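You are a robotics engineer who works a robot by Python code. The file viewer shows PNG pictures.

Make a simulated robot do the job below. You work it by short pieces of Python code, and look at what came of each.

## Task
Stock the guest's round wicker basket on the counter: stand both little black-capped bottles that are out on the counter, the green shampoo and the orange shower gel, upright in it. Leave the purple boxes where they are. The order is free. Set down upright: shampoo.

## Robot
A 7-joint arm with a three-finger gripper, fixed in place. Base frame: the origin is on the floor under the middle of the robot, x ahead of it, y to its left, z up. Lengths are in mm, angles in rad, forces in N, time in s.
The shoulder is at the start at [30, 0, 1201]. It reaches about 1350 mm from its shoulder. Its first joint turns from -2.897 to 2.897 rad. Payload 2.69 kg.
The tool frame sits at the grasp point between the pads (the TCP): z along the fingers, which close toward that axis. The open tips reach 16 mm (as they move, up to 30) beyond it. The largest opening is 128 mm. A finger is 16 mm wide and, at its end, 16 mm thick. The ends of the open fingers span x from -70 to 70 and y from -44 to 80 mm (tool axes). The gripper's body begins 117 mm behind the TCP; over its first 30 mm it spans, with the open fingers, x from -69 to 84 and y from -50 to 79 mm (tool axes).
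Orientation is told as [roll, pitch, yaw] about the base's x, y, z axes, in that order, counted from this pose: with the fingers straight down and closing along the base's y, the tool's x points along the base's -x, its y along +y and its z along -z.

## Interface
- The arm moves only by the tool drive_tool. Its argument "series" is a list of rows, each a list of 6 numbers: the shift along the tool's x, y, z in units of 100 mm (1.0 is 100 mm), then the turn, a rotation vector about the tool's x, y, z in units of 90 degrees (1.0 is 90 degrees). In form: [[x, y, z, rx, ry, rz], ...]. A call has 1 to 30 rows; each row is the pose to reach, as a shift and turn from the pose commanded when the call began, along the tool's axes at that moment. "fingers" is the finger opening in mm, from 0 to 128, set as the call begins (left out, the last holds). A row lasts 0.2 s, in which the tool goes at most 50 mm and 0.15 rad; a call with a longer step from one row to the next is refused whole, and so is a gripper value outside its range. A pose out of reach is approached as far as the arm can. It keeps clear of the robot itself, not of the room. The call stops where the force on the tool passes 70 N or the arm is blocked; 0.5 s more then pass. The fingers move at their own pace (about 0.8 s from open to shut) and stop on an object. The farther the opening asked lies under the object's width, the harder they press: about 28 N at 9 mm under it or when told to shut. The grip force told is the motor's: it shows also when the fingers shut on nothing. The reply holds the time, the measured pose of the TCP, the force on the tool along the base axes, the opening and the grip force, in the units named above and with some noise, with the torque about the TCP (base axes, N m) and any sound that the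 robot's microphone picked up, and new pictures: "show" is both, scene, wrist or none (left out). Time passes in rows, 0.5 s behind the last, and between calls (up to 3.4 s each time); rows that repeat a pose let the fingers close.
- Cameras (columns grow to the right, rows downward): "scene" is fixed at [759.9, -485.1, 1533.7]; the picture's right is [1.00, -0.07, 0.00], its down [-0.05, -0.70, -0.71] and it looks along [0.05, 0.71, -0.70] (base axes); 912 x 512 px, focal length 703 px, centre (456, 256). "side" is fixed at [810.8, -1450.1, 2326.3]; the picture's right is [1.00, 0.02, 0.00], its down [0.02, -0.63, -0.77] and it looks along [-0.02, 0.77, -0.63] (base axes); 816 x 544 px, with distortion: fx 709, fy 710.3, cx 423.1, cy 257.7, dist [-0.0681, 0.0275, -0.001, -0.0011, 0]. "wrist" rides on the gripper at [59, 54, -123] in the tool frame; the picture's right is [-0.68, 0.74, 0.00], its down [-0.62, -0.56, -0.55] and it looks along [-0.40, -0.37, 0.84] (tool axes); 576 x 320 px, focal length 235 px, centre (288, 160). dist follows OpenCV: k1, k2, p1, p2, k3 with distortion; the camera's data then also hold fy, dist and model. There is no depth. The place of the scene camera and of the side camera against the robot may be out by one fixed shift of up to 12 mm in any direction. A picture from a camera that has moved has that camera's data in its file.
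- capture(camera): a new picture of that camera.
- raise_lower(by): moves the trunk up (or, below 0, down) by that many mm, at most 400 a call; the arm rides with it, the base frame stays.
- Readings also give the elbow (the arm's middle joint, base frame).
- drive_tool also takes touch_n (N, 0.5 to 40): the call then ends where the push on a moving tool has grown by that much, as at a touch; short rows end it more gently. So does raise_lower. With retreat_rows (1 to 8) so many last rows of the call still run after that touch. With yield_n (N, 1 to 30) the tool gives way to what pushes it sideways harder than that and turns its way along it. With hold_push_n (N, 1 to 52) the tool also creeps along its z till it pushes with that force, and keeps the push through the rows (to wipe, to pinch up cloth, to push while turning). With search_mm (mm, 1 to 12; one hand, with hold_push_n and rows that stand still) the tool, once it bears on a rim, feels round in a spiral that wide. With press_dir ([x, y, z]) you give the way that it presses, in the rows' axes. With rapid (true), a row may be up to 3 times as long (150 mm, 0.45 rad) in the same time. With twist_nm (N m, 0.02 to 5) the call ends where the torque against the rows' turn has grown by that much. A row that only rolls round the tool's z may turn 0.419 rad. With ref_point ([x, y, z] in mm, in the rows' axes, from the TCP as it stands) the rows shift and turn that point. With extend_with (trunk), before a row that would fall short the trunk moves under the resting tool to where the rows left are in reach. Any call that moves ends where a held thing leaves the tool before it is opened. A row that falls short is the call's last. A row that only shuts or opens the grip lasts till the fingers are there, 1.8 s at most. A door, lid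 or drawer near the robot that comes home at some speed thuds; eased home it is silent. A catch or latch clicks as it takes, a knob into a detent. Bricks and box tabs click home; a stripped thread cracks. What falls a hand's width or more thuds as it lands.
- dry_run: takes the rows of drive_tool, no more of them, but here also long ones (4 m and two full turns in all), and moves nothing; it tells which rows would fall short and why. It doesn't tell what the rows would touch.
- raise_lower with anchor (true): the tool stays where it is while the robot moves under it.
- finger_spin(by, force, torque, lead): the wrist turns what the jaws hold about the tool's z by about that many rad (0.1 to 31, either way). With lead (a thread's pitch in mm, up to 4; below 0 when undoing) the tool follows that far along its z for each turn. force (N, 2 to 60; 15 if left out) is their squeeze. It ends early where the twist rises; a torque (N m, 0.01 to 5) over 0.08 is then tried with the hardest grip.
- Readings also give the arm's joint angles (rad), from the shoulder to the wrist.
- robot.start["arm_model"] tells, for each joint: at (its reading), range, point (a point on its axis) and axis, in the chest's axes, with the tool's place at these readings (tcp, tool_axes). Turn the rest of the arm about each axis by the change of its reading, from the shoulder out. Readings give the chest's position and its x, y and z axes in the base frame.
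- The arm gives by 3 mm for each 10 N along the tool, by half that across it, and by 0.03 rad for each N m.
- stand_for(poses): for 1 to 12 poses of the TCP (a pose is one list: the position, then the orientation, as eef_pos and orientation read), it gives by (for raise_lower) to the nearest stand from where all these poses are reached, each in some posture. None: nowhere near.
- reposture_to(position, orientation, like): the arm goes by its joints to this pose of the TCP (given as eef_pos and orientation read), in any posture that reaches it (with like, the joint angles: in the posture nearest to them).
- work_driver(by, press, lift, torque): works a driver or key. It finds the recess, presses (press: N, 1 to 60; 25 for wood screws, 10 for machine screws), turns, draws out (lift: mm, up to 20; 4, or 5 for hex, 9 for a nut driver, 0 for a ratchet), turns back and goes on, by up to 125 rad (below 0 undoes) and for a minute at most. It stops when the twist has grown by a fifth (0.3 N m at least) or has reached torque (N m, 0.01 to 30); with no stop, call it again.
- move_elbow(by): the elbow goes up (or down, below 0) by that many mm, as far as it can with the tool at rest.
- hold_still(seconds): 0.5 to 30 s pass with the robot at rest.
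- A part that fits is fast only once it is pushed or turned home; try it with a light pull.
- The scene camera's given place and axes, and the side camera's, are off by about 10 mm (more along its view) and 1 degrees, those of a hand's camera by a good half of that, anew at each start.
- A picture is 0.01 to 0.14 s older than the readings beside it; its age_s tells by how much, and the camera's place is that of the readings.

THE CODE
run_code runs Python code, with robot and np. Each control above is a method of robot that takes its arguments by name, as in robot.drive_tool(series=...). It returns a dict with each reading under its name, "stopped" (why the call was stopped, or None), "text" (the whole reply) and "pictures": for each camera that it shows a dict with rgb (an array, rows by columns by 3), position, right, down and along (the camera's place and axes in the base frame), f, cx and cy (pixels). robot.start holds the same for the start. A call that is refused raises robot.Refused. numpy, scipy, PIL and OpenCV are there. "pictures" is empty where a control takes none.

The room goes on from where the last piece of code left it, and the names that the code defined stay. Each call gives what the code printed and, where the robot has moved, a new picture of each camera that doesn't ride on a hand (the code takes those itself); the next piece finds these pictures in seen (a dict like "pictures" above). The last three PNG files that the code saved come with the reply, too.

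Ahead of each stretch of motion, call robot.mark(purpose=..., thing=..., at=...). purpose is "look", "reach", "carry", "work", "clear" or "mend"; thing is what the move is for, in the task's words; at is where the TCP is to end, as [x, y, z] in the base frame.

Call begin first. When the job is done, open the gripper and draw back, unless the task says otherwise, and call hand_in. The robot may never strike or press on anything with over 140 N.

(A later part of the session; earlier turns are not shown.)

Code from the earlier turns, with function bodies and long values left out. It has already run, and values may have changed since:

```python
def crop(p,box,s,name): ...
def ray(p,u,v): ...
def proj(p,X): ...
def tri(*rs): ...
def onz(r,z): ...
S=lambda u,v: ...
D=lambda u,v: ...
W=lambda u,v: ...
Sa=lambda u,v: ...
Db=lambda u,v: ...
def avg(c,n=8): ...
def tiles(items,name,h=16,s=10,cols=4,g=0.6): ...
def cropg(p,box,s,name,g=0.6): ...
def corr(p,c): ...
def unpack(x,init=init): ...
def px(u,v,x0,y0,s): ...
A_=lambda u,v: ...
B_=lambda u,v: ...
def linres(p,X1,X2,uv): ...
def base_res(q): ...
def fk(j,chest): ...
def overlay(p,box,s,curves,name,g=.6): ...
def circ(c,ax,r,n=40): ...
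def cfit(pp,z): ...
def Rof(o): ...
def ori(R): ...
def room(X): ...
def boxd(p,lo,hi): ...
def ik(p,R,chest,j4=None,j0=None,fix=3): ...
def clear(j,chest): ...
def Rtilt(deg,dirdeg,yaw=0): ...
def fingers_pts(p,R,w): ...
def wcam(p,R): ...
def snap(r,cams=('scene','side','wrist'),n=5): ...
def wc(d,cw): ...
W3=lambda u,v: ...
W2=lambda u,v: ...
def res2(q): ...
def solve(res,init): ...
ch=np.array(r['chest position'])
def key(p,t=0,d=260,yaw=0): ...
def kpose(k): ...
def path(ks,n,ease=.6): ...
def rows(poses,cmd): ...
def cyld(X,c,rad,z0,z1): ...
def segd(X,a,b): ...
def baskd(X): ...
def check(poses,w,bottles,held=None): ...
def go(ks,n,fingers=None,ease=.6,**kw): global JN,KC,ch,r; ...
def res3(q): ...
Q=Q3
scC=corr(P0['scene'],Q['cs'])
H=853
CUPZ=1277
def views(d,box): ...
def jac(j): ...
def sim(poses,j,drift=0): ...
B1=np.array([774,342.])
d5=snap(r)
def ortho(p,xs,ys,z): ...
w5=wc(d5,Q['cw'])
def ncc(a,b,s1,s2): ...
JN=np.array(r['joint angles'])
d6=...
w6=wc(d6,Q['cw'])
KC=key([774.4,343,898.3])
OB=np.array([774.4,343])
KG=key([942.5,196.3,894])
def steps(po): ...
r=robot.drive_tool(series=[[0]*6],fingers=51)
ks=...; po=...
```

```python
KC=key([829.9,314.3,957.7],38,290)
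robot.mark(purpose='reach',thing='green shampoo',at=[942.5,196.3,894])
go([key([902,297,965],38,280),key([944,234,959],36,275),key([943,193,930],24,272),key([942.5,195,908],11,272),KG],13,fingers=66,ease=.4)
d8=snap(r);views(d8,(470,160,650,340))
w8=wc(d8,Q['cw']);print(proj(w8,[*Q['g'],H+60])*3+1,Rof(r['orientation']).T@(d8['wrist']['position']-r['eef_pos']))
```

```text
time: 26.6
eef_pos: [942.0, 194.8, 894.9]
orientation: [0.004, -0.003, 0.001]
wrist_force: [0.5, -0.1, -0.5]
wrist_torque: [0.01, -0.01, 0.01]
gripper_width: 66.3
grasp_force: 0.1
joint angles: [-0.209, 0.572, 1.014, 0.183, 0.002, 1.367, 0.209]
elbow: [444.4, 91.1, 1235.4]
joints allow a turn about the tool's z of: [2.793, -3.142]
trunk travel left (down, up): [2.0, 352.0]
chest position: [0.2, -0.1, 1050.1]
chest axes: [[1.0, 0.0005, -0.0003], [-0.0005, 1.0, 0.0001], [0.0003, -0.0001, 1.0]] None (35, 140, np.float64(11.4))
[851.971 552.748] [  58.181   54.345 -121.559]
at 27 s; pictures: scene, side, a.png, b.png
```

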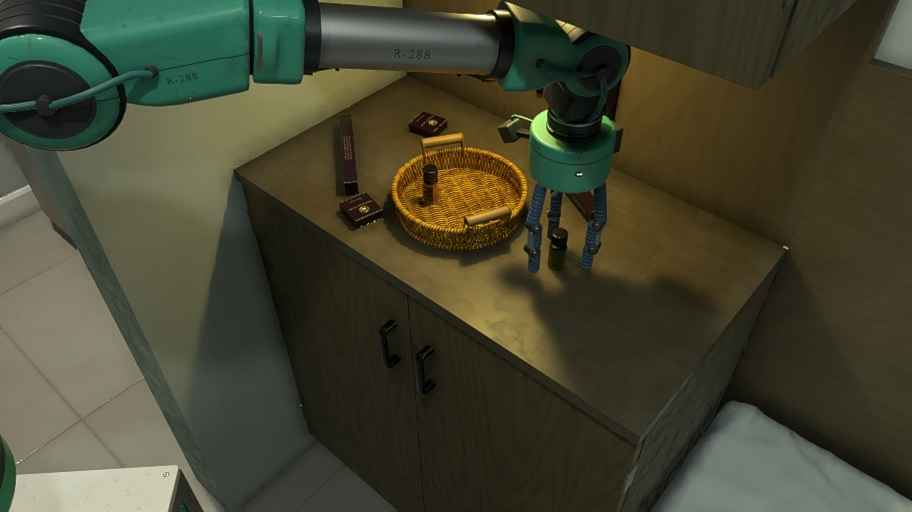

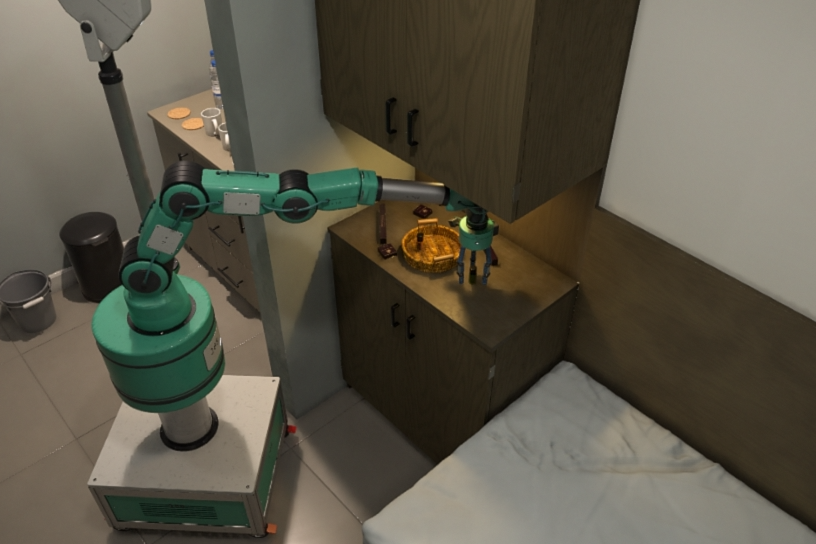

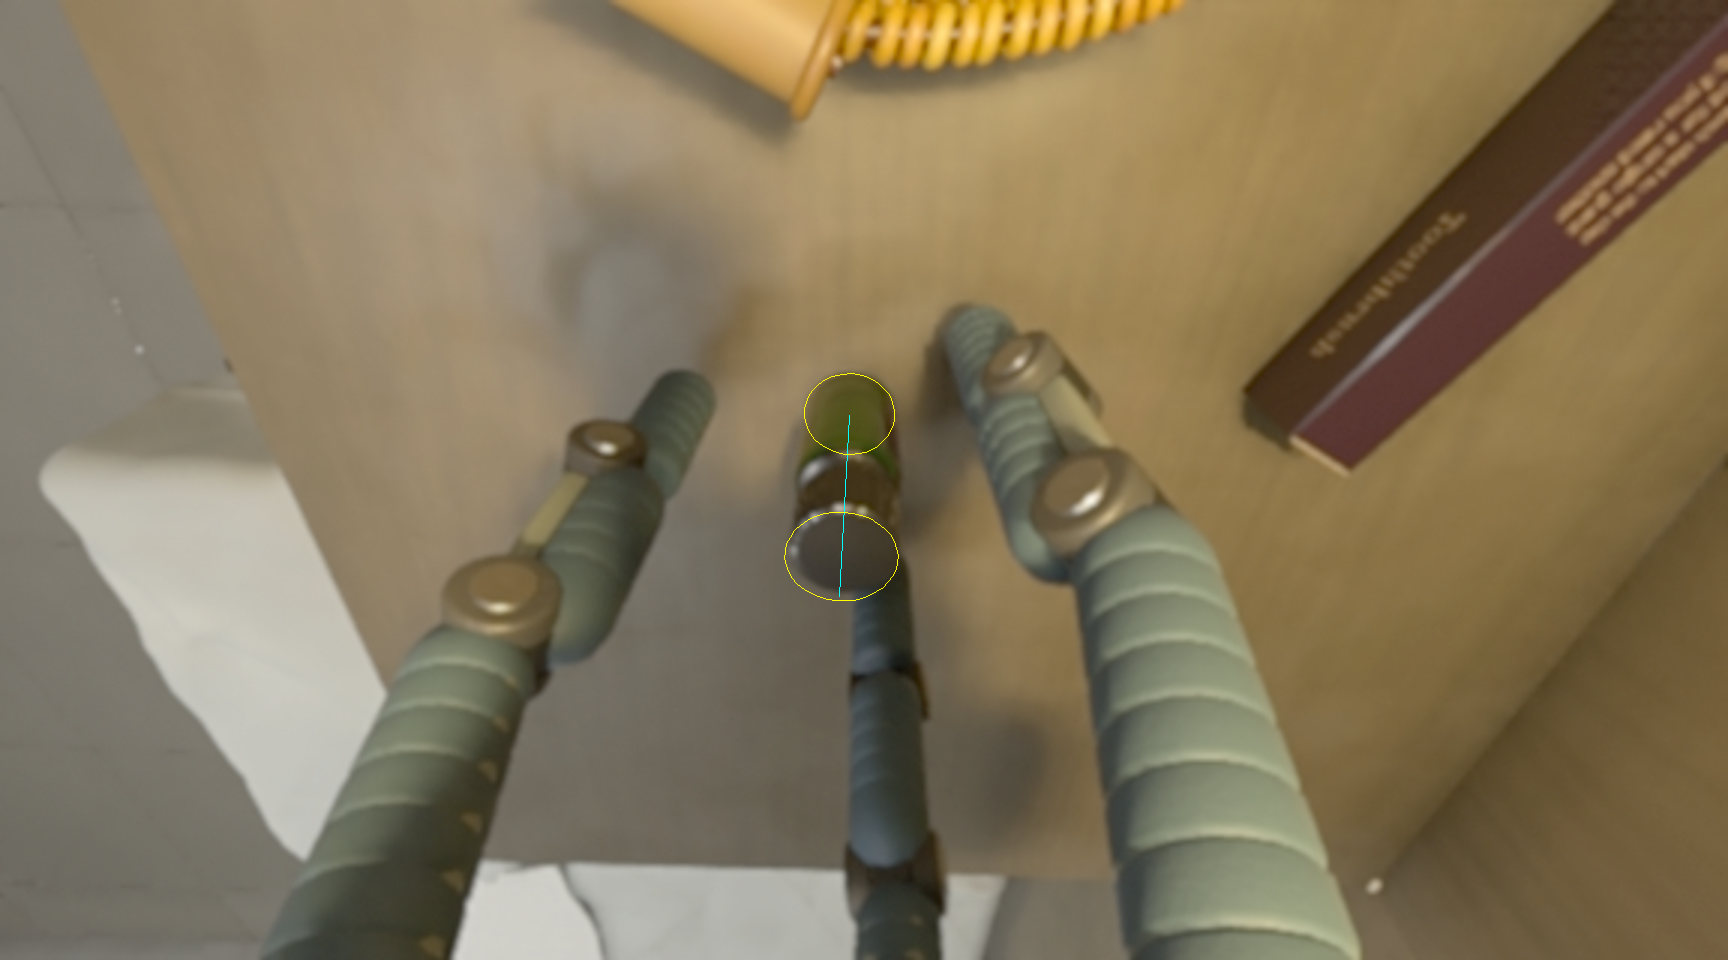

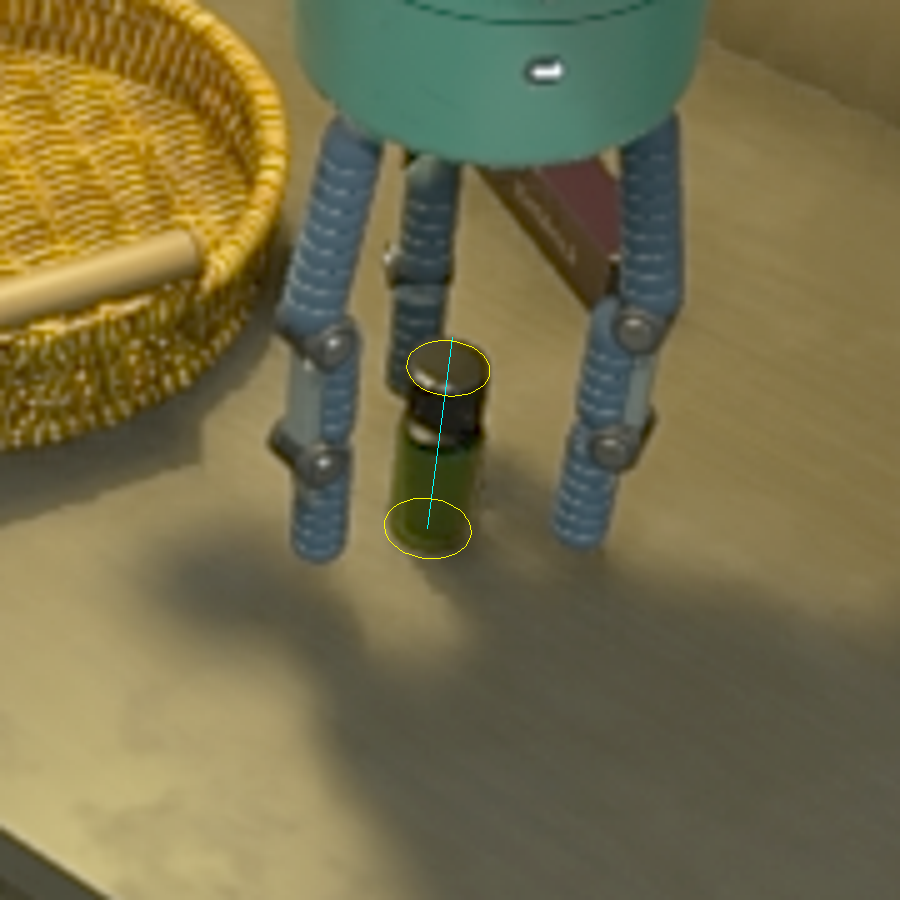

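```python
r=robot.drive_tool(series=[[0]*6],fingers=15);print(r['text']);JN=np.array(r['joint angles'])
d9=snap(r);views(d9,(470,160,650,340))
KC=key((np.array(r['eef_pos'])+d8['r']['eef_pos'])/2)
B2=np.array([838,313.])
ksG=[key([942,196,911],8,275),key([938,214,944],29,280),key([905,277,962],37,285),key([858,305,954],34,290),key([840,310,926],21,290),key([838,312.5,912],9,290),key([*B2,904])]
po=path([KC]+ksG,18,.4);check(po,23,[OB],held=41);steps(po)
for dr in(.004,.012):print([(j[3].round(2).item(),clear(j,ch)[0]) for j in sim(po,JN,dr)])
```

```text
time: 27.5
eef_pos: [942.3, 195.0, 895.4]
orientation: [0.004, -0.003, 0.001]
wrist_force: [0.2, -1.3, 0.8]
mean force: [-0.21, 0.0, -0.06]
wrist_torque: [0.0, 0.0, -0.02]
gripper_width: 23.8
grasp_force: 22.7
joint angles: [-0.209, 0.574, 1.012, 0.183, 0.002, 1.368, 0.209]
elbow: [444.4, 91.1, 1235.4]
joints allow a turn about the tool's z of: [2.793, -3.142]
trunk travel left (down, up): [2.0, 352.0]
chest position: [0.1, 0.1, 1050.1]
chest axes: [[1.0, 0.0005, -0.0002], [-0.0005, 1.0, -0.0001], [0.0002, 0.0001, 1.0]]
[942. 195. 902.] tilt 4 j3 1.04 cup (33, 146) 5 bot [186] bask 49 low 3
[942. 196. 910.] tilt 8 j3 1.04 cup (27, 152) 3 bot [186] bask 49 low 12
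[942. 198. 919.] tilt 13 j3 1.04 cup (24, 160) 6 bot [186] bask 50 low 21
[941. 201. 928.] tilt 19 j3 1.03 cup (23, 169) 8 bot [183] bask 46 low 31
[940. 207. 937.] tilt 25 j3 1.02 cup (25, 177) 10 bot [178] bask 42 low 41
[938. 215. 945.] tilt 29 j3 1.01 cup (27, 181) 13 bot [171] bask 35 low 50
[932. 231. 952.] tilt 33 j3 1.01 cup (27, 180) 13 bot [156] bask 24 low 58
[920. 255. 959.] tilt 36 j3 1.02 cup (26, 175) 14 bot [133] bask 18 low 66
[906. 276. 962.] tilt 37 j3 1.05 cup (27, 168) 15 bot [111] bask 23 low 70
[885. 292. 960.] tilt 37 j3 1.11 cup (27, 160) 14 bot [86] bask 27 low 68
[863. 303. 956.] tilt 35 j3 1.18 cup (28, 152) 13 bot [60] bask 33 low 63
[851. 307. 948.] tilt 31 j3 1.22 cup (26, 147) 11 bot [47] bask 37 low 54
[843. 309. 934.] tilt 25 j3 1.27 cup (25, 139) 10 bot [40] bask 35 low 38
[840. 310. 924.] tilt 19 j3 1.29 cup (25, 127) 5 bot [38] bask 32 low 27
[838. 312. 917.] tilt 14 j3 1.3 cup (23, 115) -2 bot [38] bask 31 low 19
[838. 313. 912.] tilt 9 j3 1.31 cup (24, 104) -5 bot [38] bask 31 low 13
[838. 313. 907.] tilt 4 j3 1.31 cup (23, 95) -5 bot [37] bask 30 low 8
[838. 313. 904.] tilt 0 j3 1.31 cup (25, 87) -3 bot [37] bask 30 low 5
27.286993453925174 0.10566663592119514 every row is in reach
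[(0.19, 31), (0.19, 26), (0.2, 22), (0.2, 21), (0.2, 23), (0.2, 25), (0.21, 26), (0.23, 26), (0.25, 26), (0.28, 25), (0.31, 23), (0.34, 20), (0.36, 19), (0.37, 18), (0.38, 13), (0.39, 9), (0.4, 9), (0.4, 10)]
[(0.2, 30), (0.21, 25), (0.22, 21), (0.23, 20), (0.24, 22), (0.25, 24), (0.27, 24), (0.29, 24), (0.32, 24), (0.36, 22), (0.4, 20), (0.44, 17), (0.47, 16), (0.5, 12), (0.52, 5), (0.53, 1), (0.55, 0), (0.56, 1)]
at 28 s; pictures: scene, side, a.png, b.png
```

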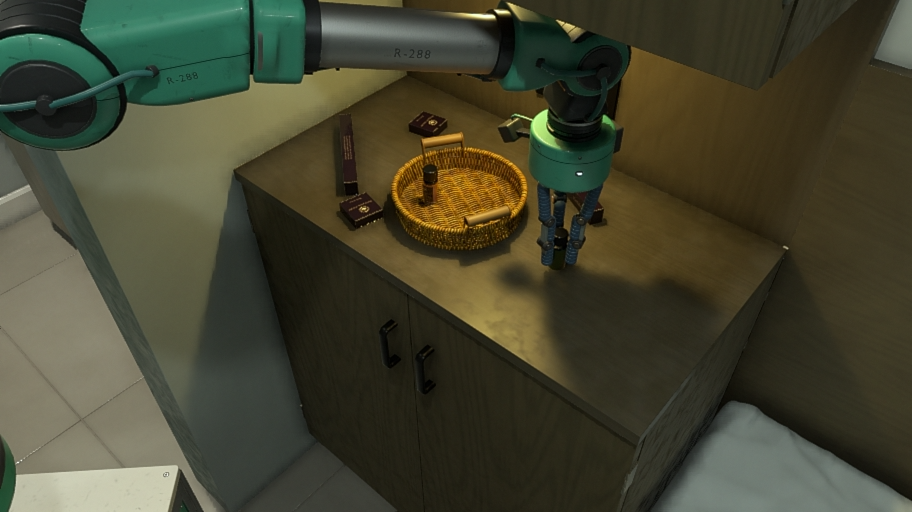

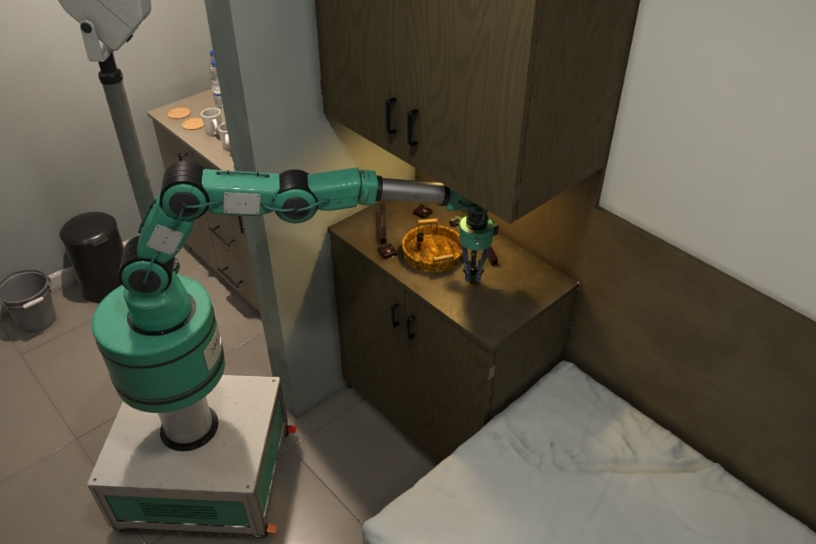

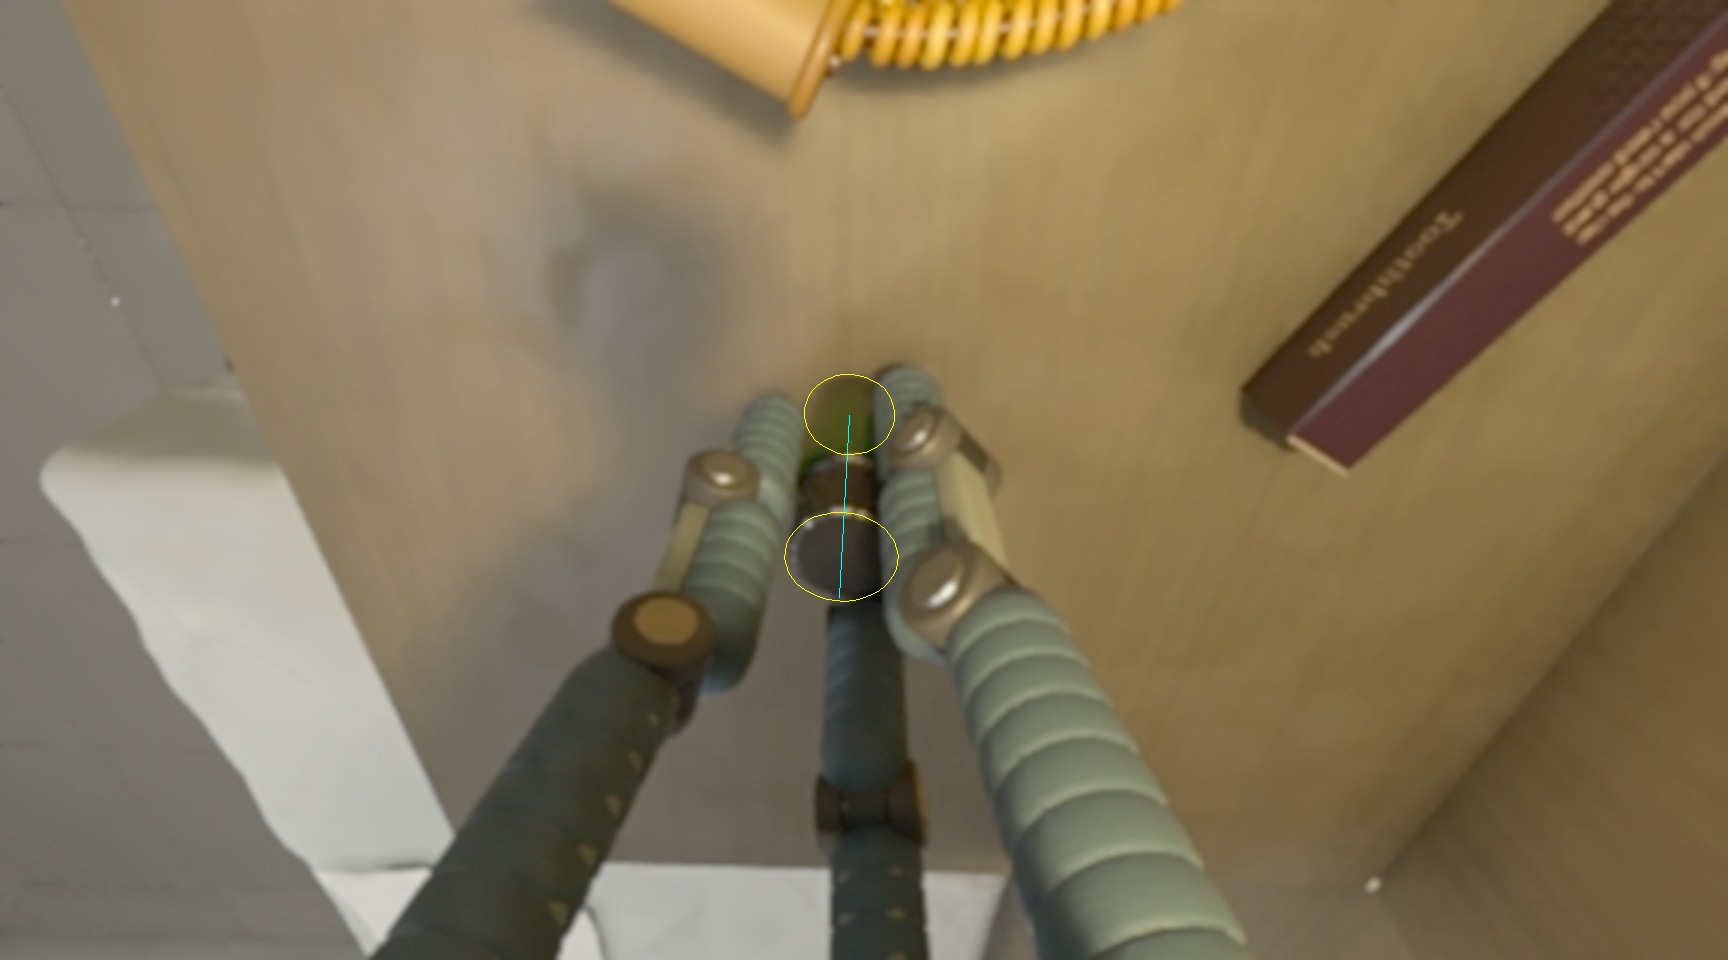

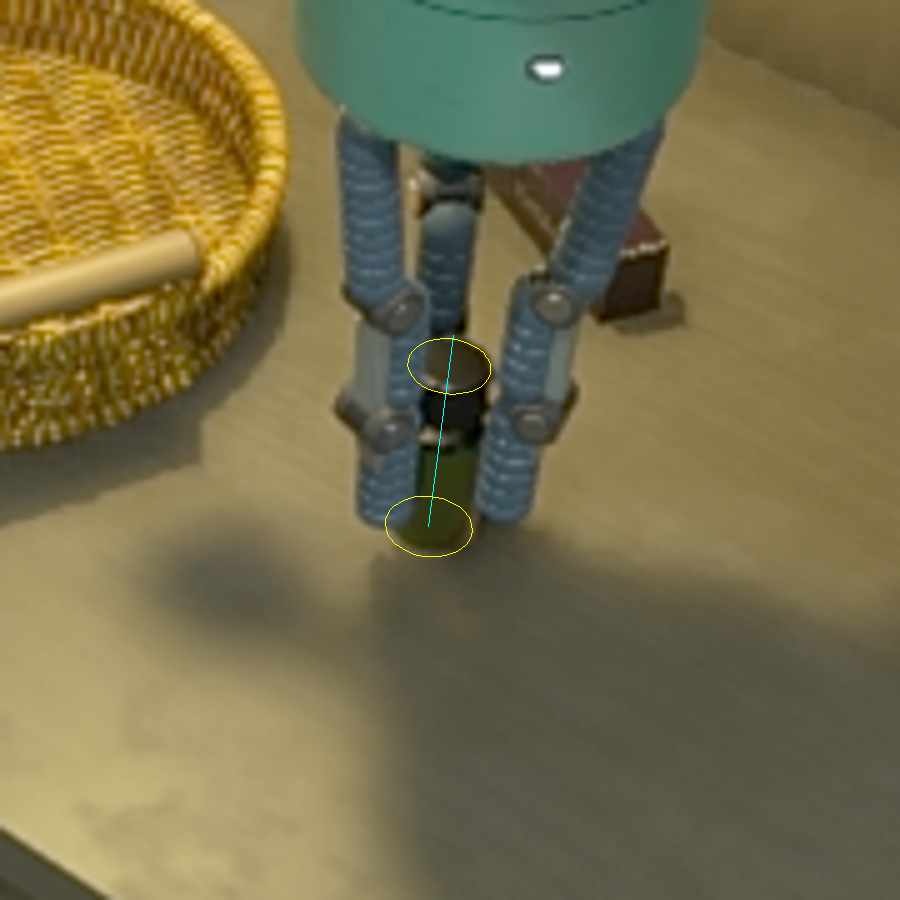

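```python
robot.mark(purpose='carry',thing='green shampoo',at=[838,313,899])
go([key([942,196,910],8,275),key([938,214,944],29,280),key([905,277,962],37,285),key([852,307,949],33,290)],11,ease=.4)
kd=[key([840,310,925],21,290),key([838,312.5,911],9,290),key([*B2,904])]
if r['stopped'] is None and r['gripper_width']>20:
    c=min(clear(j,ch)[0] for j in sim(path([KC]+kd,7,.5),JN,.005));print('clear',c)
    if c<17:
        jl,e=ik(*kpose(KC),ch,.13,JN);by=float(fk(jl,ch)[0][3][2]-r['elbow'][2])
        r=robot.move_elbow(by=by);JN=np.array(r['joint angles']);print(by,r['eef_pos'],JN,r['stopped'])
    if JN[3]<.3 and r['stopped'] is None:
        go(kd,7,ease=.5)
        if r['stopped'] is None and np.linalg.norm(r['wrist_force'])<2.5:
            go([key([*B2,894],0)],7,ease=0,touch_n=2.5)
d10=snap(r);views(d10,(380,100,560,280))
```

```text
time: 30.2
eef_pos: [853.3, 307.3, 947.4]
orientation: [0.547, 0.189, 0.053]
wrist_force: [-0.4, -0.1, 0.0]
wrist_torque: [0.01, -0.02, -0.02]
gripper_width: 23.8
grasp_force: 21.9
joint angles: [-0.183, 0.415, 1.086, 0.344, 0.574, 1.429, 0.063]
elbow: [415.7, 72.6, 1276.5]
joints allow a turn about the tool's z of: [2.967, -3.142]
trunk travel left (down, up): [2.0, 352.0]
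chest position: [0.1, -0.0, 1050.1]
chest axes: [[1.0, 0.0005, -0.0003], [-0.0005, 1.0, 0.0], [0.0003, 0.0, 1.0]] None (24, 149, np.float64(15.7))
clear 7
-36.86048953490149 [853.9, 307.3, 946.2] [-0.183  0.414  1.157  0.239  0.572  1.459  0.082] None
time: 32.8
eef_pos: [837.0, 313.0, 900.6]
orientation: [0.001, 0.001, -0.002]
wrist_force: [1.7, 2.8, 8.5]
wrist_torque: [0.15, -0.03, 0.03]
gripper_width: 23.8
grasp_force: 22.2
joint angles: [-0.37, 0.319, 1.216, 0.311, 0.002, 1.297, 0.372]
elbow: [369.5, 128.6, 1277.3]
joints allow a turn about the tool's z of: [2.618, -3.316]
the forearm leant on something, up to 39 N
trunk travel left (down, up): [2.0, 352.0]
chest position: [1.7, -1.6, 1050.3]
chest axes: [[1.0, 0.0005, -0.0011], [-0.0005, 1.0, 0.0008], [0.0011, -0.0008, 1.0]]
hardest press of base, trunk or arm so far: 31 N None (17, 89, np.float64(15.8))
at 33 s; hardest press of base, trunk or arm so far: 31 N; pictures: scene, side, a.png, b.png
```

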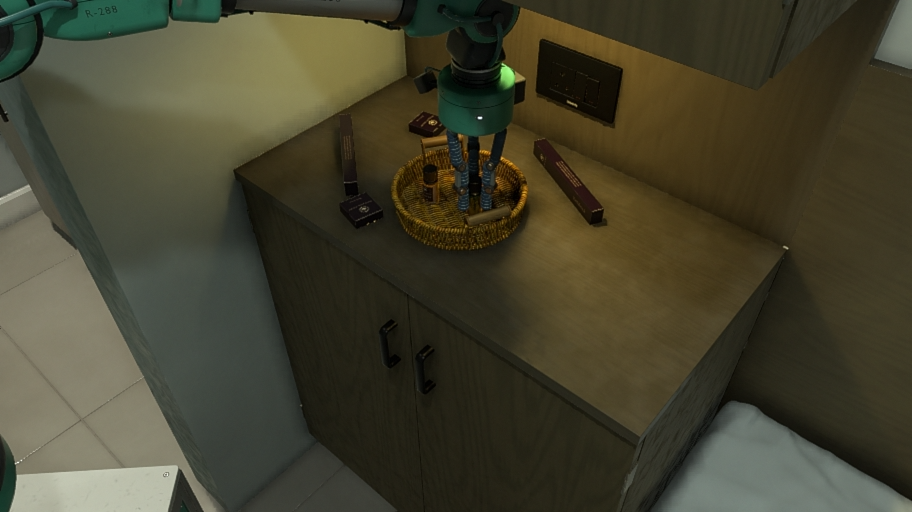

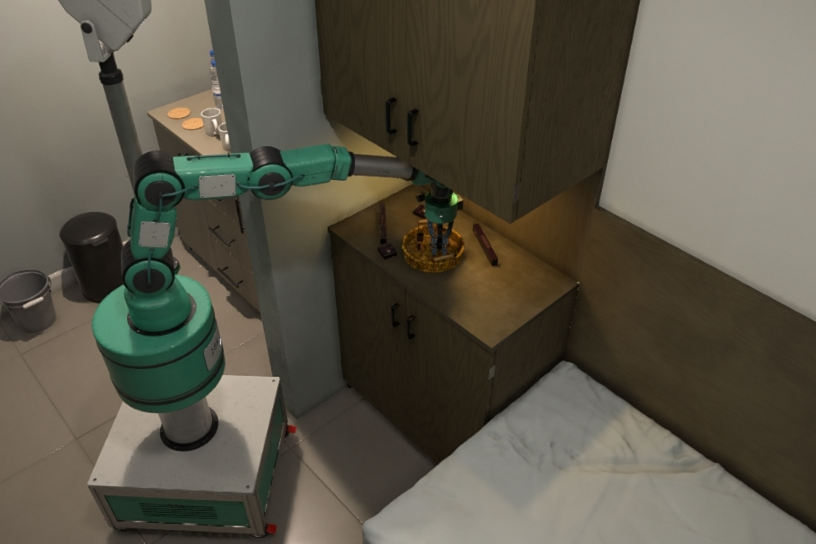

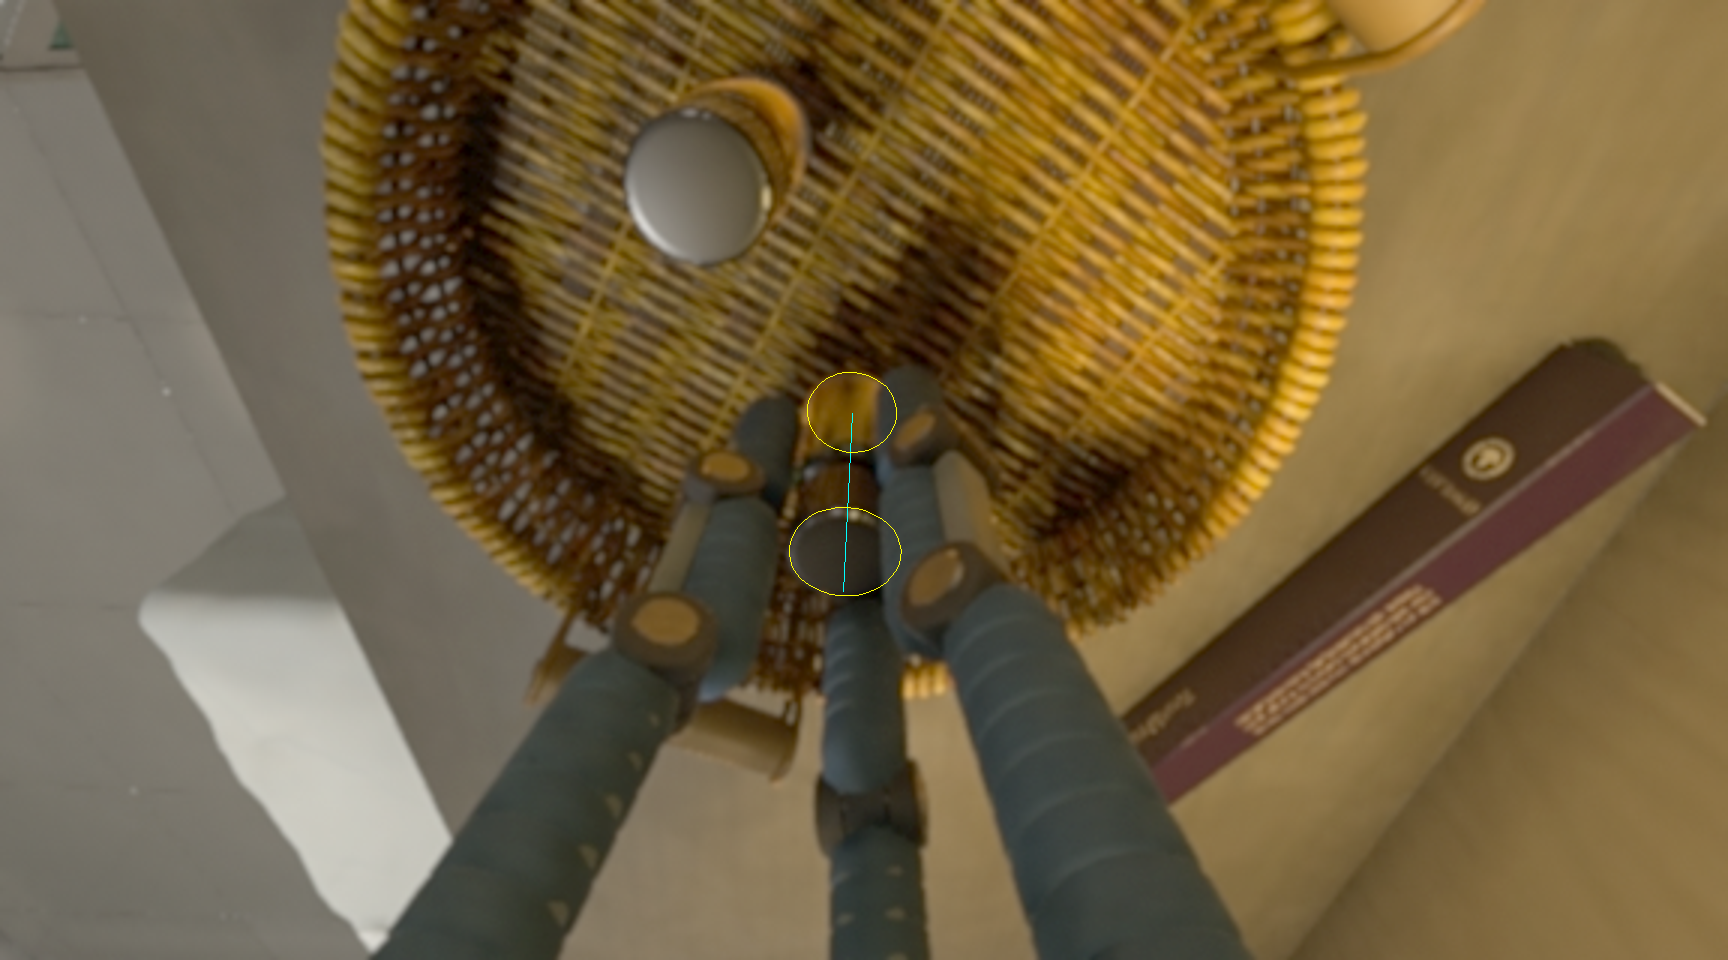

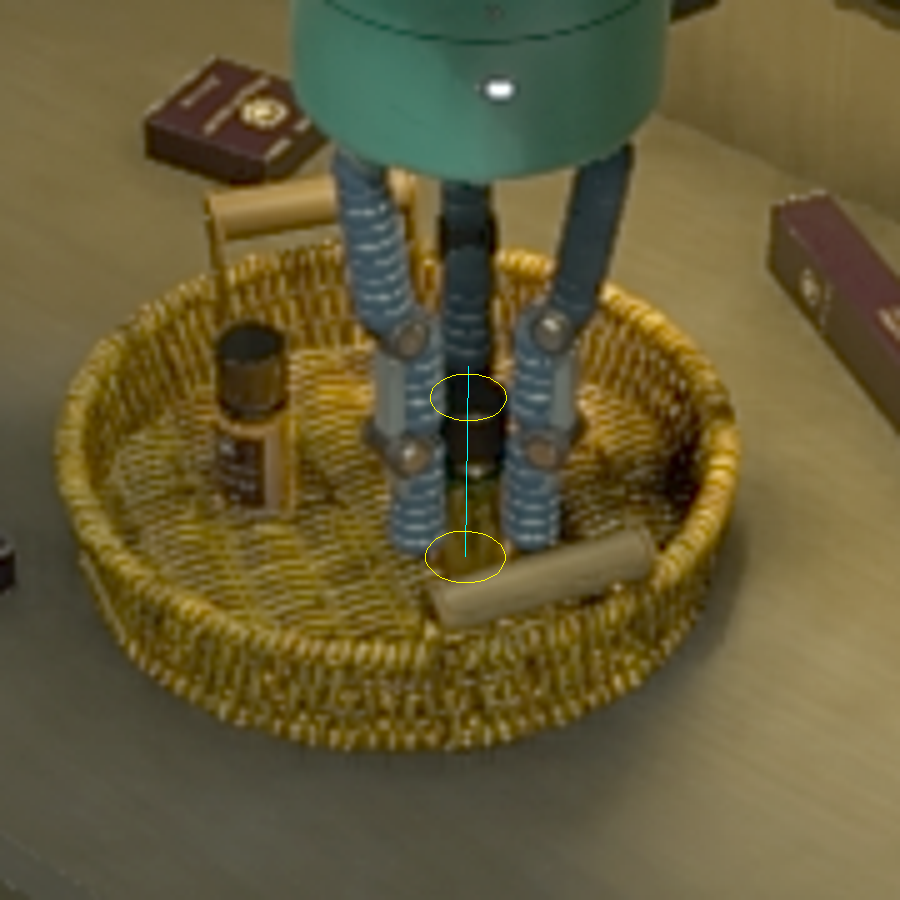

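```python
robot.mark(purpose='mend',thing='green shampoo',at=[838,313,902])
r=robot.move_elbow(by=-30);print(r['text'],r['stopped']);JN=np.array(r['joint angles']);ch=np.array(r['chest position']);print(clear(JN,ch))
d11=snap(r);views(d11,(380,100,560,280))
```

```text
time: 33.5
eef_pos: [837.3, 313.0, 899.6]
orientation: [0.003, 0.001, -0.004]
wrist_force: [6.1, 3.6, 21.3]
wrist_torque: [0.11, -0.21, 0.0]
gripper_width: 23.8
grasp_force: 21.9
joint angles: [-0.368, 0.312, 1.213, 0.328, 0.003, 1.288, 0.372]
elbow: [368.9, 129.2, 1277.9]
out of reach, approached as far as the arm can: row 1
the forearm leant on something, up to 68 N
trunk travel left (down, up): [3.0, 353.0]
chest position: [1.5, 0.3, 1049.4]
chest axes: [[1.0, 0.0005, -0.0017], [-0.0005, 1.0, -0.0005], [0.0017, 0.0005, 1.0]]
hardest press of base, trunk or arm so far: 66 N
stops so far: 1
stopped: the arm was blocked (forearm on something outside); the commanded pose is now the measured one the arm was blocked (forearm on something outside); the commanded pose is now the measured one
(17, 88, np.float64(16.2))
at 34 s; hardest press of base, trunk or arm so far: 66 N; pictures: scene, side, a.png, b.png
```

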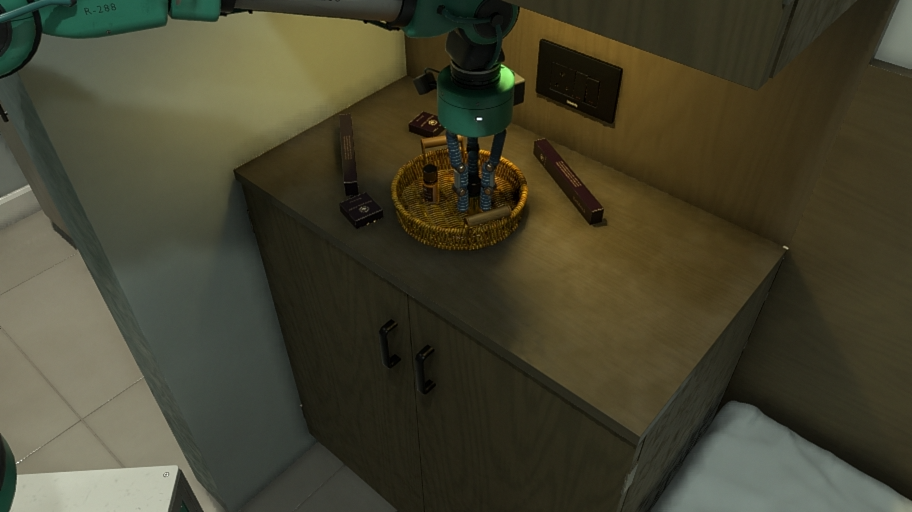

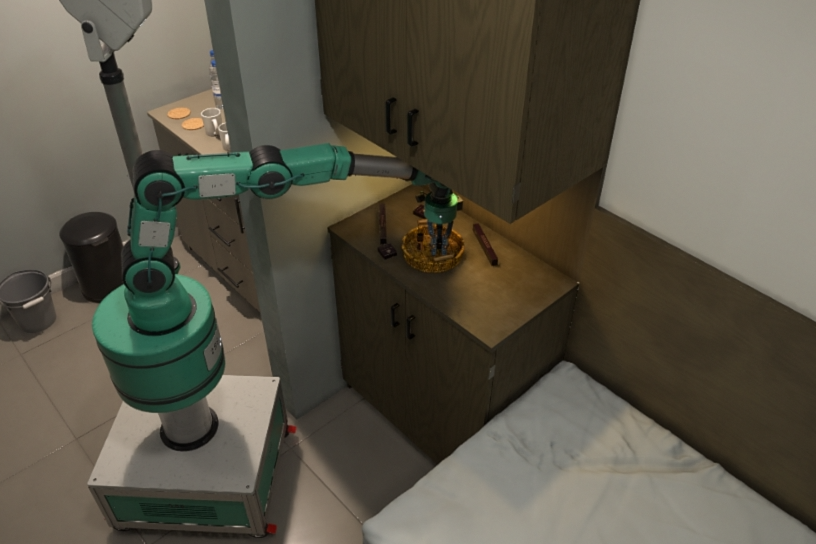

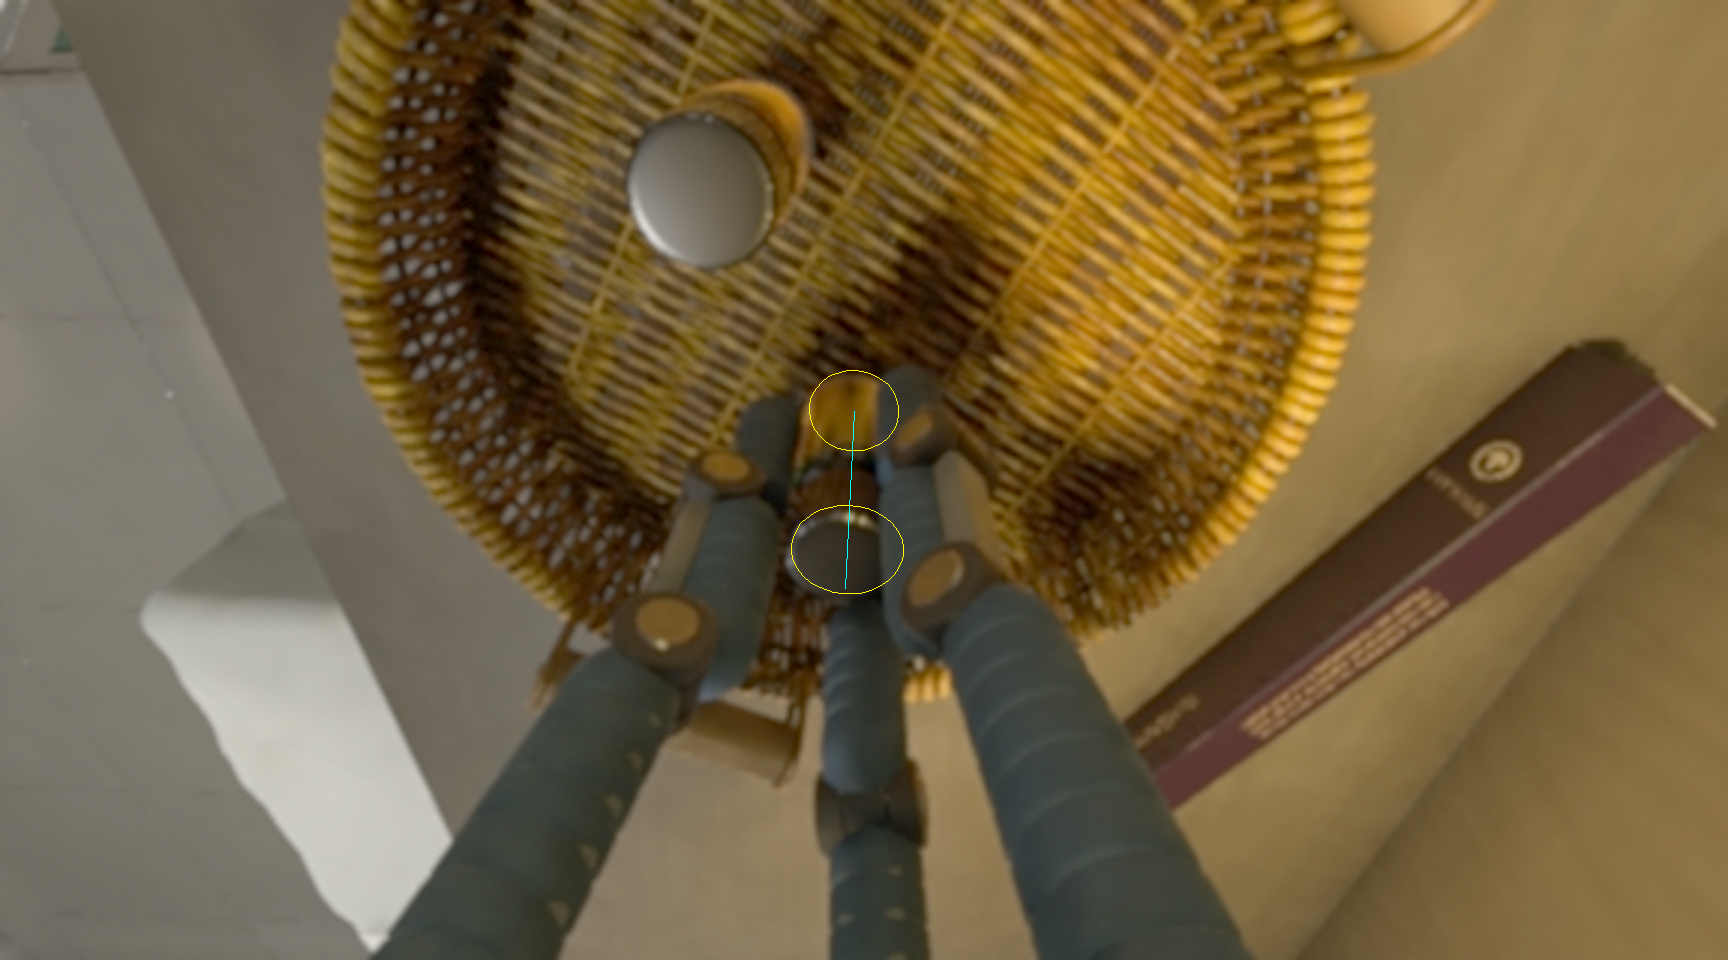

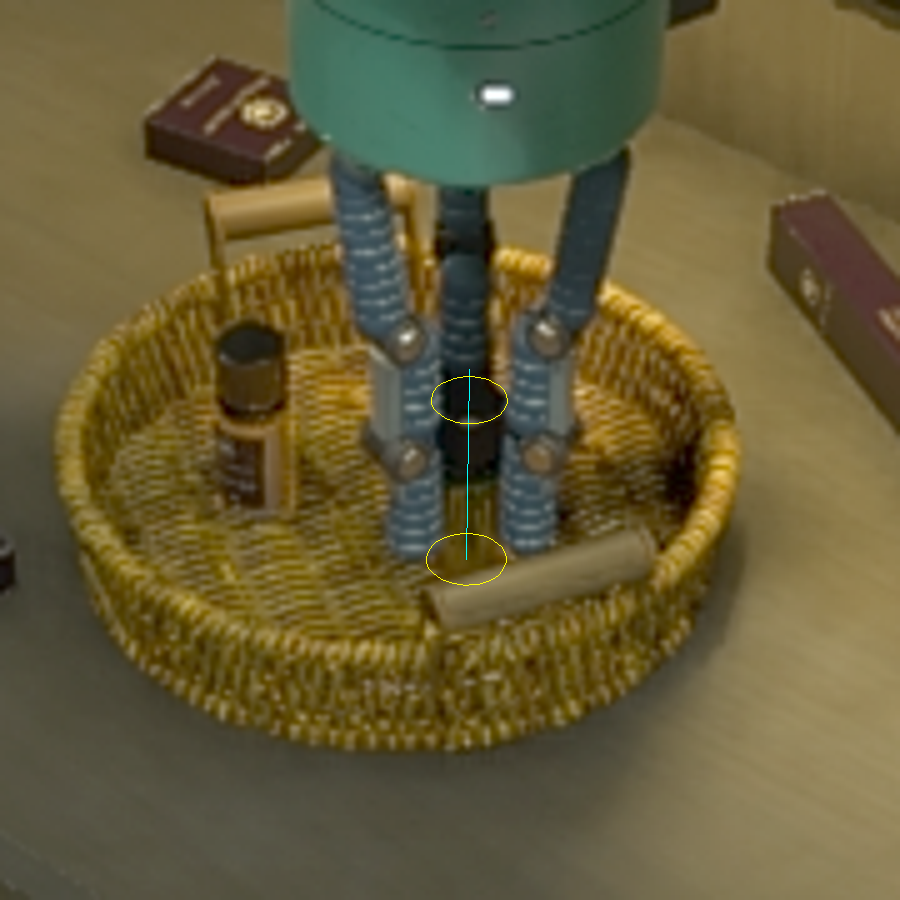

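```python
ch=np.array([0.1,0,1050.1])
def edge(j):
    Ps,As,t,Rt=fk(j,ch);return round(min(boxd(room(Ps[5]-k*As[4]),[0,22,CUPZ],[747,403,2100]) for k in range(0,350,3)),1)
for nm,jj in [('first set-down',[-0.429,0.147,1.466,0.204,0.003,1.321,0.428]),('d5',d5['r']['joint angles']),('d10',d10['r']['joint angles']),('d11',JN)]: print(nm,edge(jj),fk(jj,ch)[2])
KC=key([837.3,313,899.6])
for dr in (250,270,290,310):
    po=[kpose(key([837.3,313,z],t,dr)) for z,t in[(899.6,0),(894,0),(896,5),(898,10),(901,15),(906,20),(915,26),(930,33),(950,40)]]
    print(dr,[(j[3].round(2).item(),edge(j).item()) for j in sim(po,JN,.008)]);print('   ',[round(min(X[2]-r_ for X,r_ in fingers_pts(p,R,52))-859) for p,R in po])
cropg(d11['side'],(300,110,480,230),7,'a.png')
```

```text
first set-down 56.1 [774.645 341.448 905.987]
d5 68.4 [770.557 318.713 942.513]
d10 47.3 [836.181 313.209 901.941]
d11 46.9 [835.204 311.266 901.802]
250 [(0.33, 47.6), (0.34, 51.2), (0.36, 54.6), (0.39, 60.4), (0.41, 67.9), (0.43, 76.1), (0.45, 86.4), (0.46, 98.0), (0.47, 108.3)]
    [11, 5, 5, 5, 6, 9, 17, 30, 49]
270 [(0.33, 47.6), (0.34, 51.2), (0.36, 53.8), (0.37, 58.4), (0.39, 64.3), (0.4, 70.6), (0.41, 78.4), (0.42, 86.9), (0.42, 94.2)]
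    [11, 5, 6, 6, 8, 13, 21, 35, 55]
290 [(0.33, 47.6), (0.34, 51.2), (0.35, 52.6), (0.35, 55.7), (0.36, 59.8), (0.37, 64.1), (0.37, 69.2), (0.37, 74.4), (0.37, 78.3)]
    [11, 5, 5, 5, 6, 9, 17, 30, 49]
310 [(0.33, 47.6), (0.34, 51.2), (0.34, 51.2), (0.34, 53.0), (0.34, 55.7), (0.33, 58.6), (0.33, 62.0), (0.32, 65.5), (0.31, 67.9)]
    [11, 5, 4, 4, 5, 7, 14, 27, 46]
at 34 s; hardest press of base, trunk or arm so far: 66 N; pictures: a.png
```

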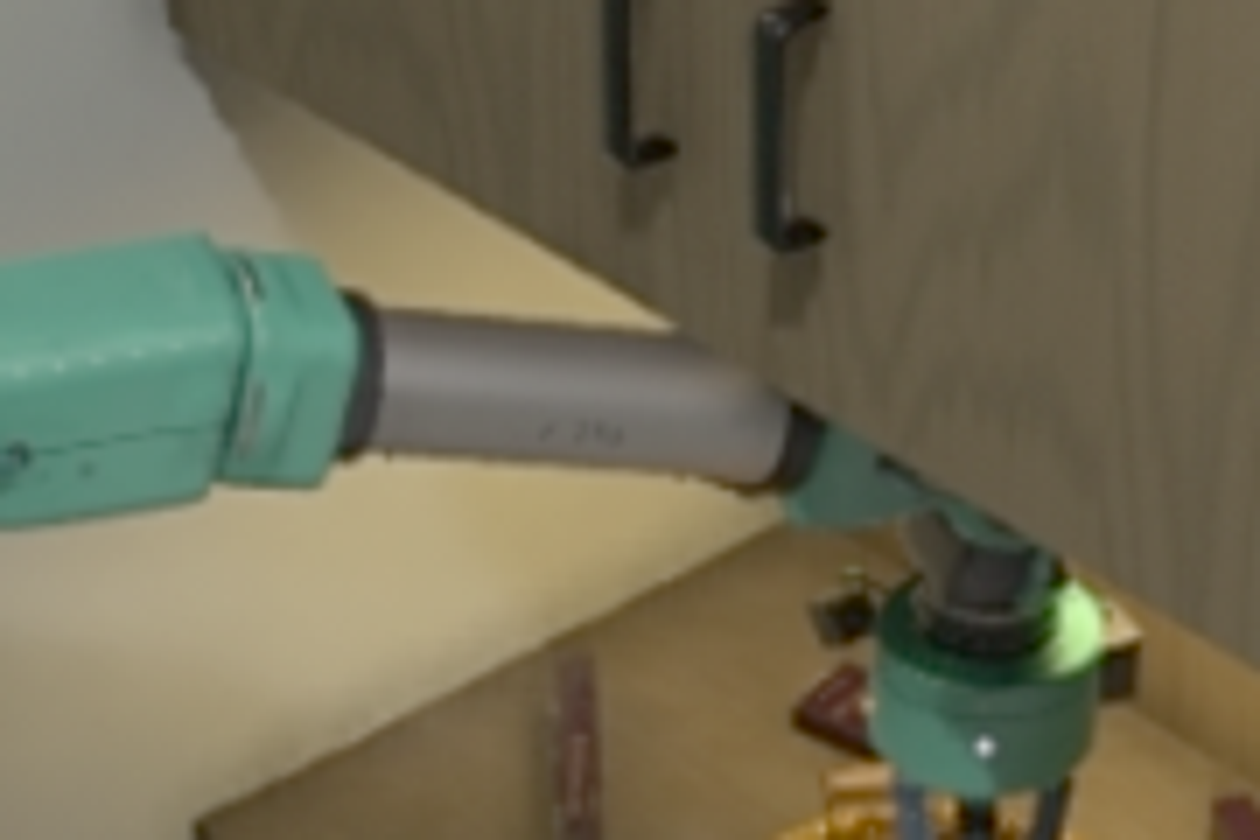

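```python
robot.mark(purpose='mend',thing='green shampoo',at=[837.3,313,893.6])
r=robot.drive_tool(series=[[0,0,.03,0,0,0],[0,0,.06,0,0,0]],fingers=54);print(r['text'],r['stopped']);JN=np.array(r['joint angles']);print(edge(JN))
d12=snap(r);views(d12,(380,100,560,280))
```

```text
time: 34.6
eef_pos: [834.8, 312.7, 892.0]
orientation: [0.001, 0.001, -0.004]
wrist_force: [0.4, 0.9, -0.3]
wrist_torque: [0.03, 0.04, 0.0]
gripper_width: 53.5
grasp_force: 0.1
joint angles: [-0.368, 0.321, 1.215, 0.33, 0.003, 1.278, 0.372]
elbow: [369.6, 129.9, 1277.7]
joints allow a turn about the tool's z of: [2.618, -3.316]
the forearm leant on something, up to 58 N
trunk travel left (down, up): [3.0, 353.0]
chest position: [1.0, 0.3, 1051.1]
chest axes: [[1.0, 0.0005, -0.0001], [-0.0005, 1.0, -0.0001], [0.0001, 0.0001, 1.0]]
hardest press of base, trunk or arm so far: 66 N
stops so far: 1 None
54.2
at 35 s; hardest press of base, trunk or arm so far: 66 N; pictures: scene, side, a.png, b.png
```

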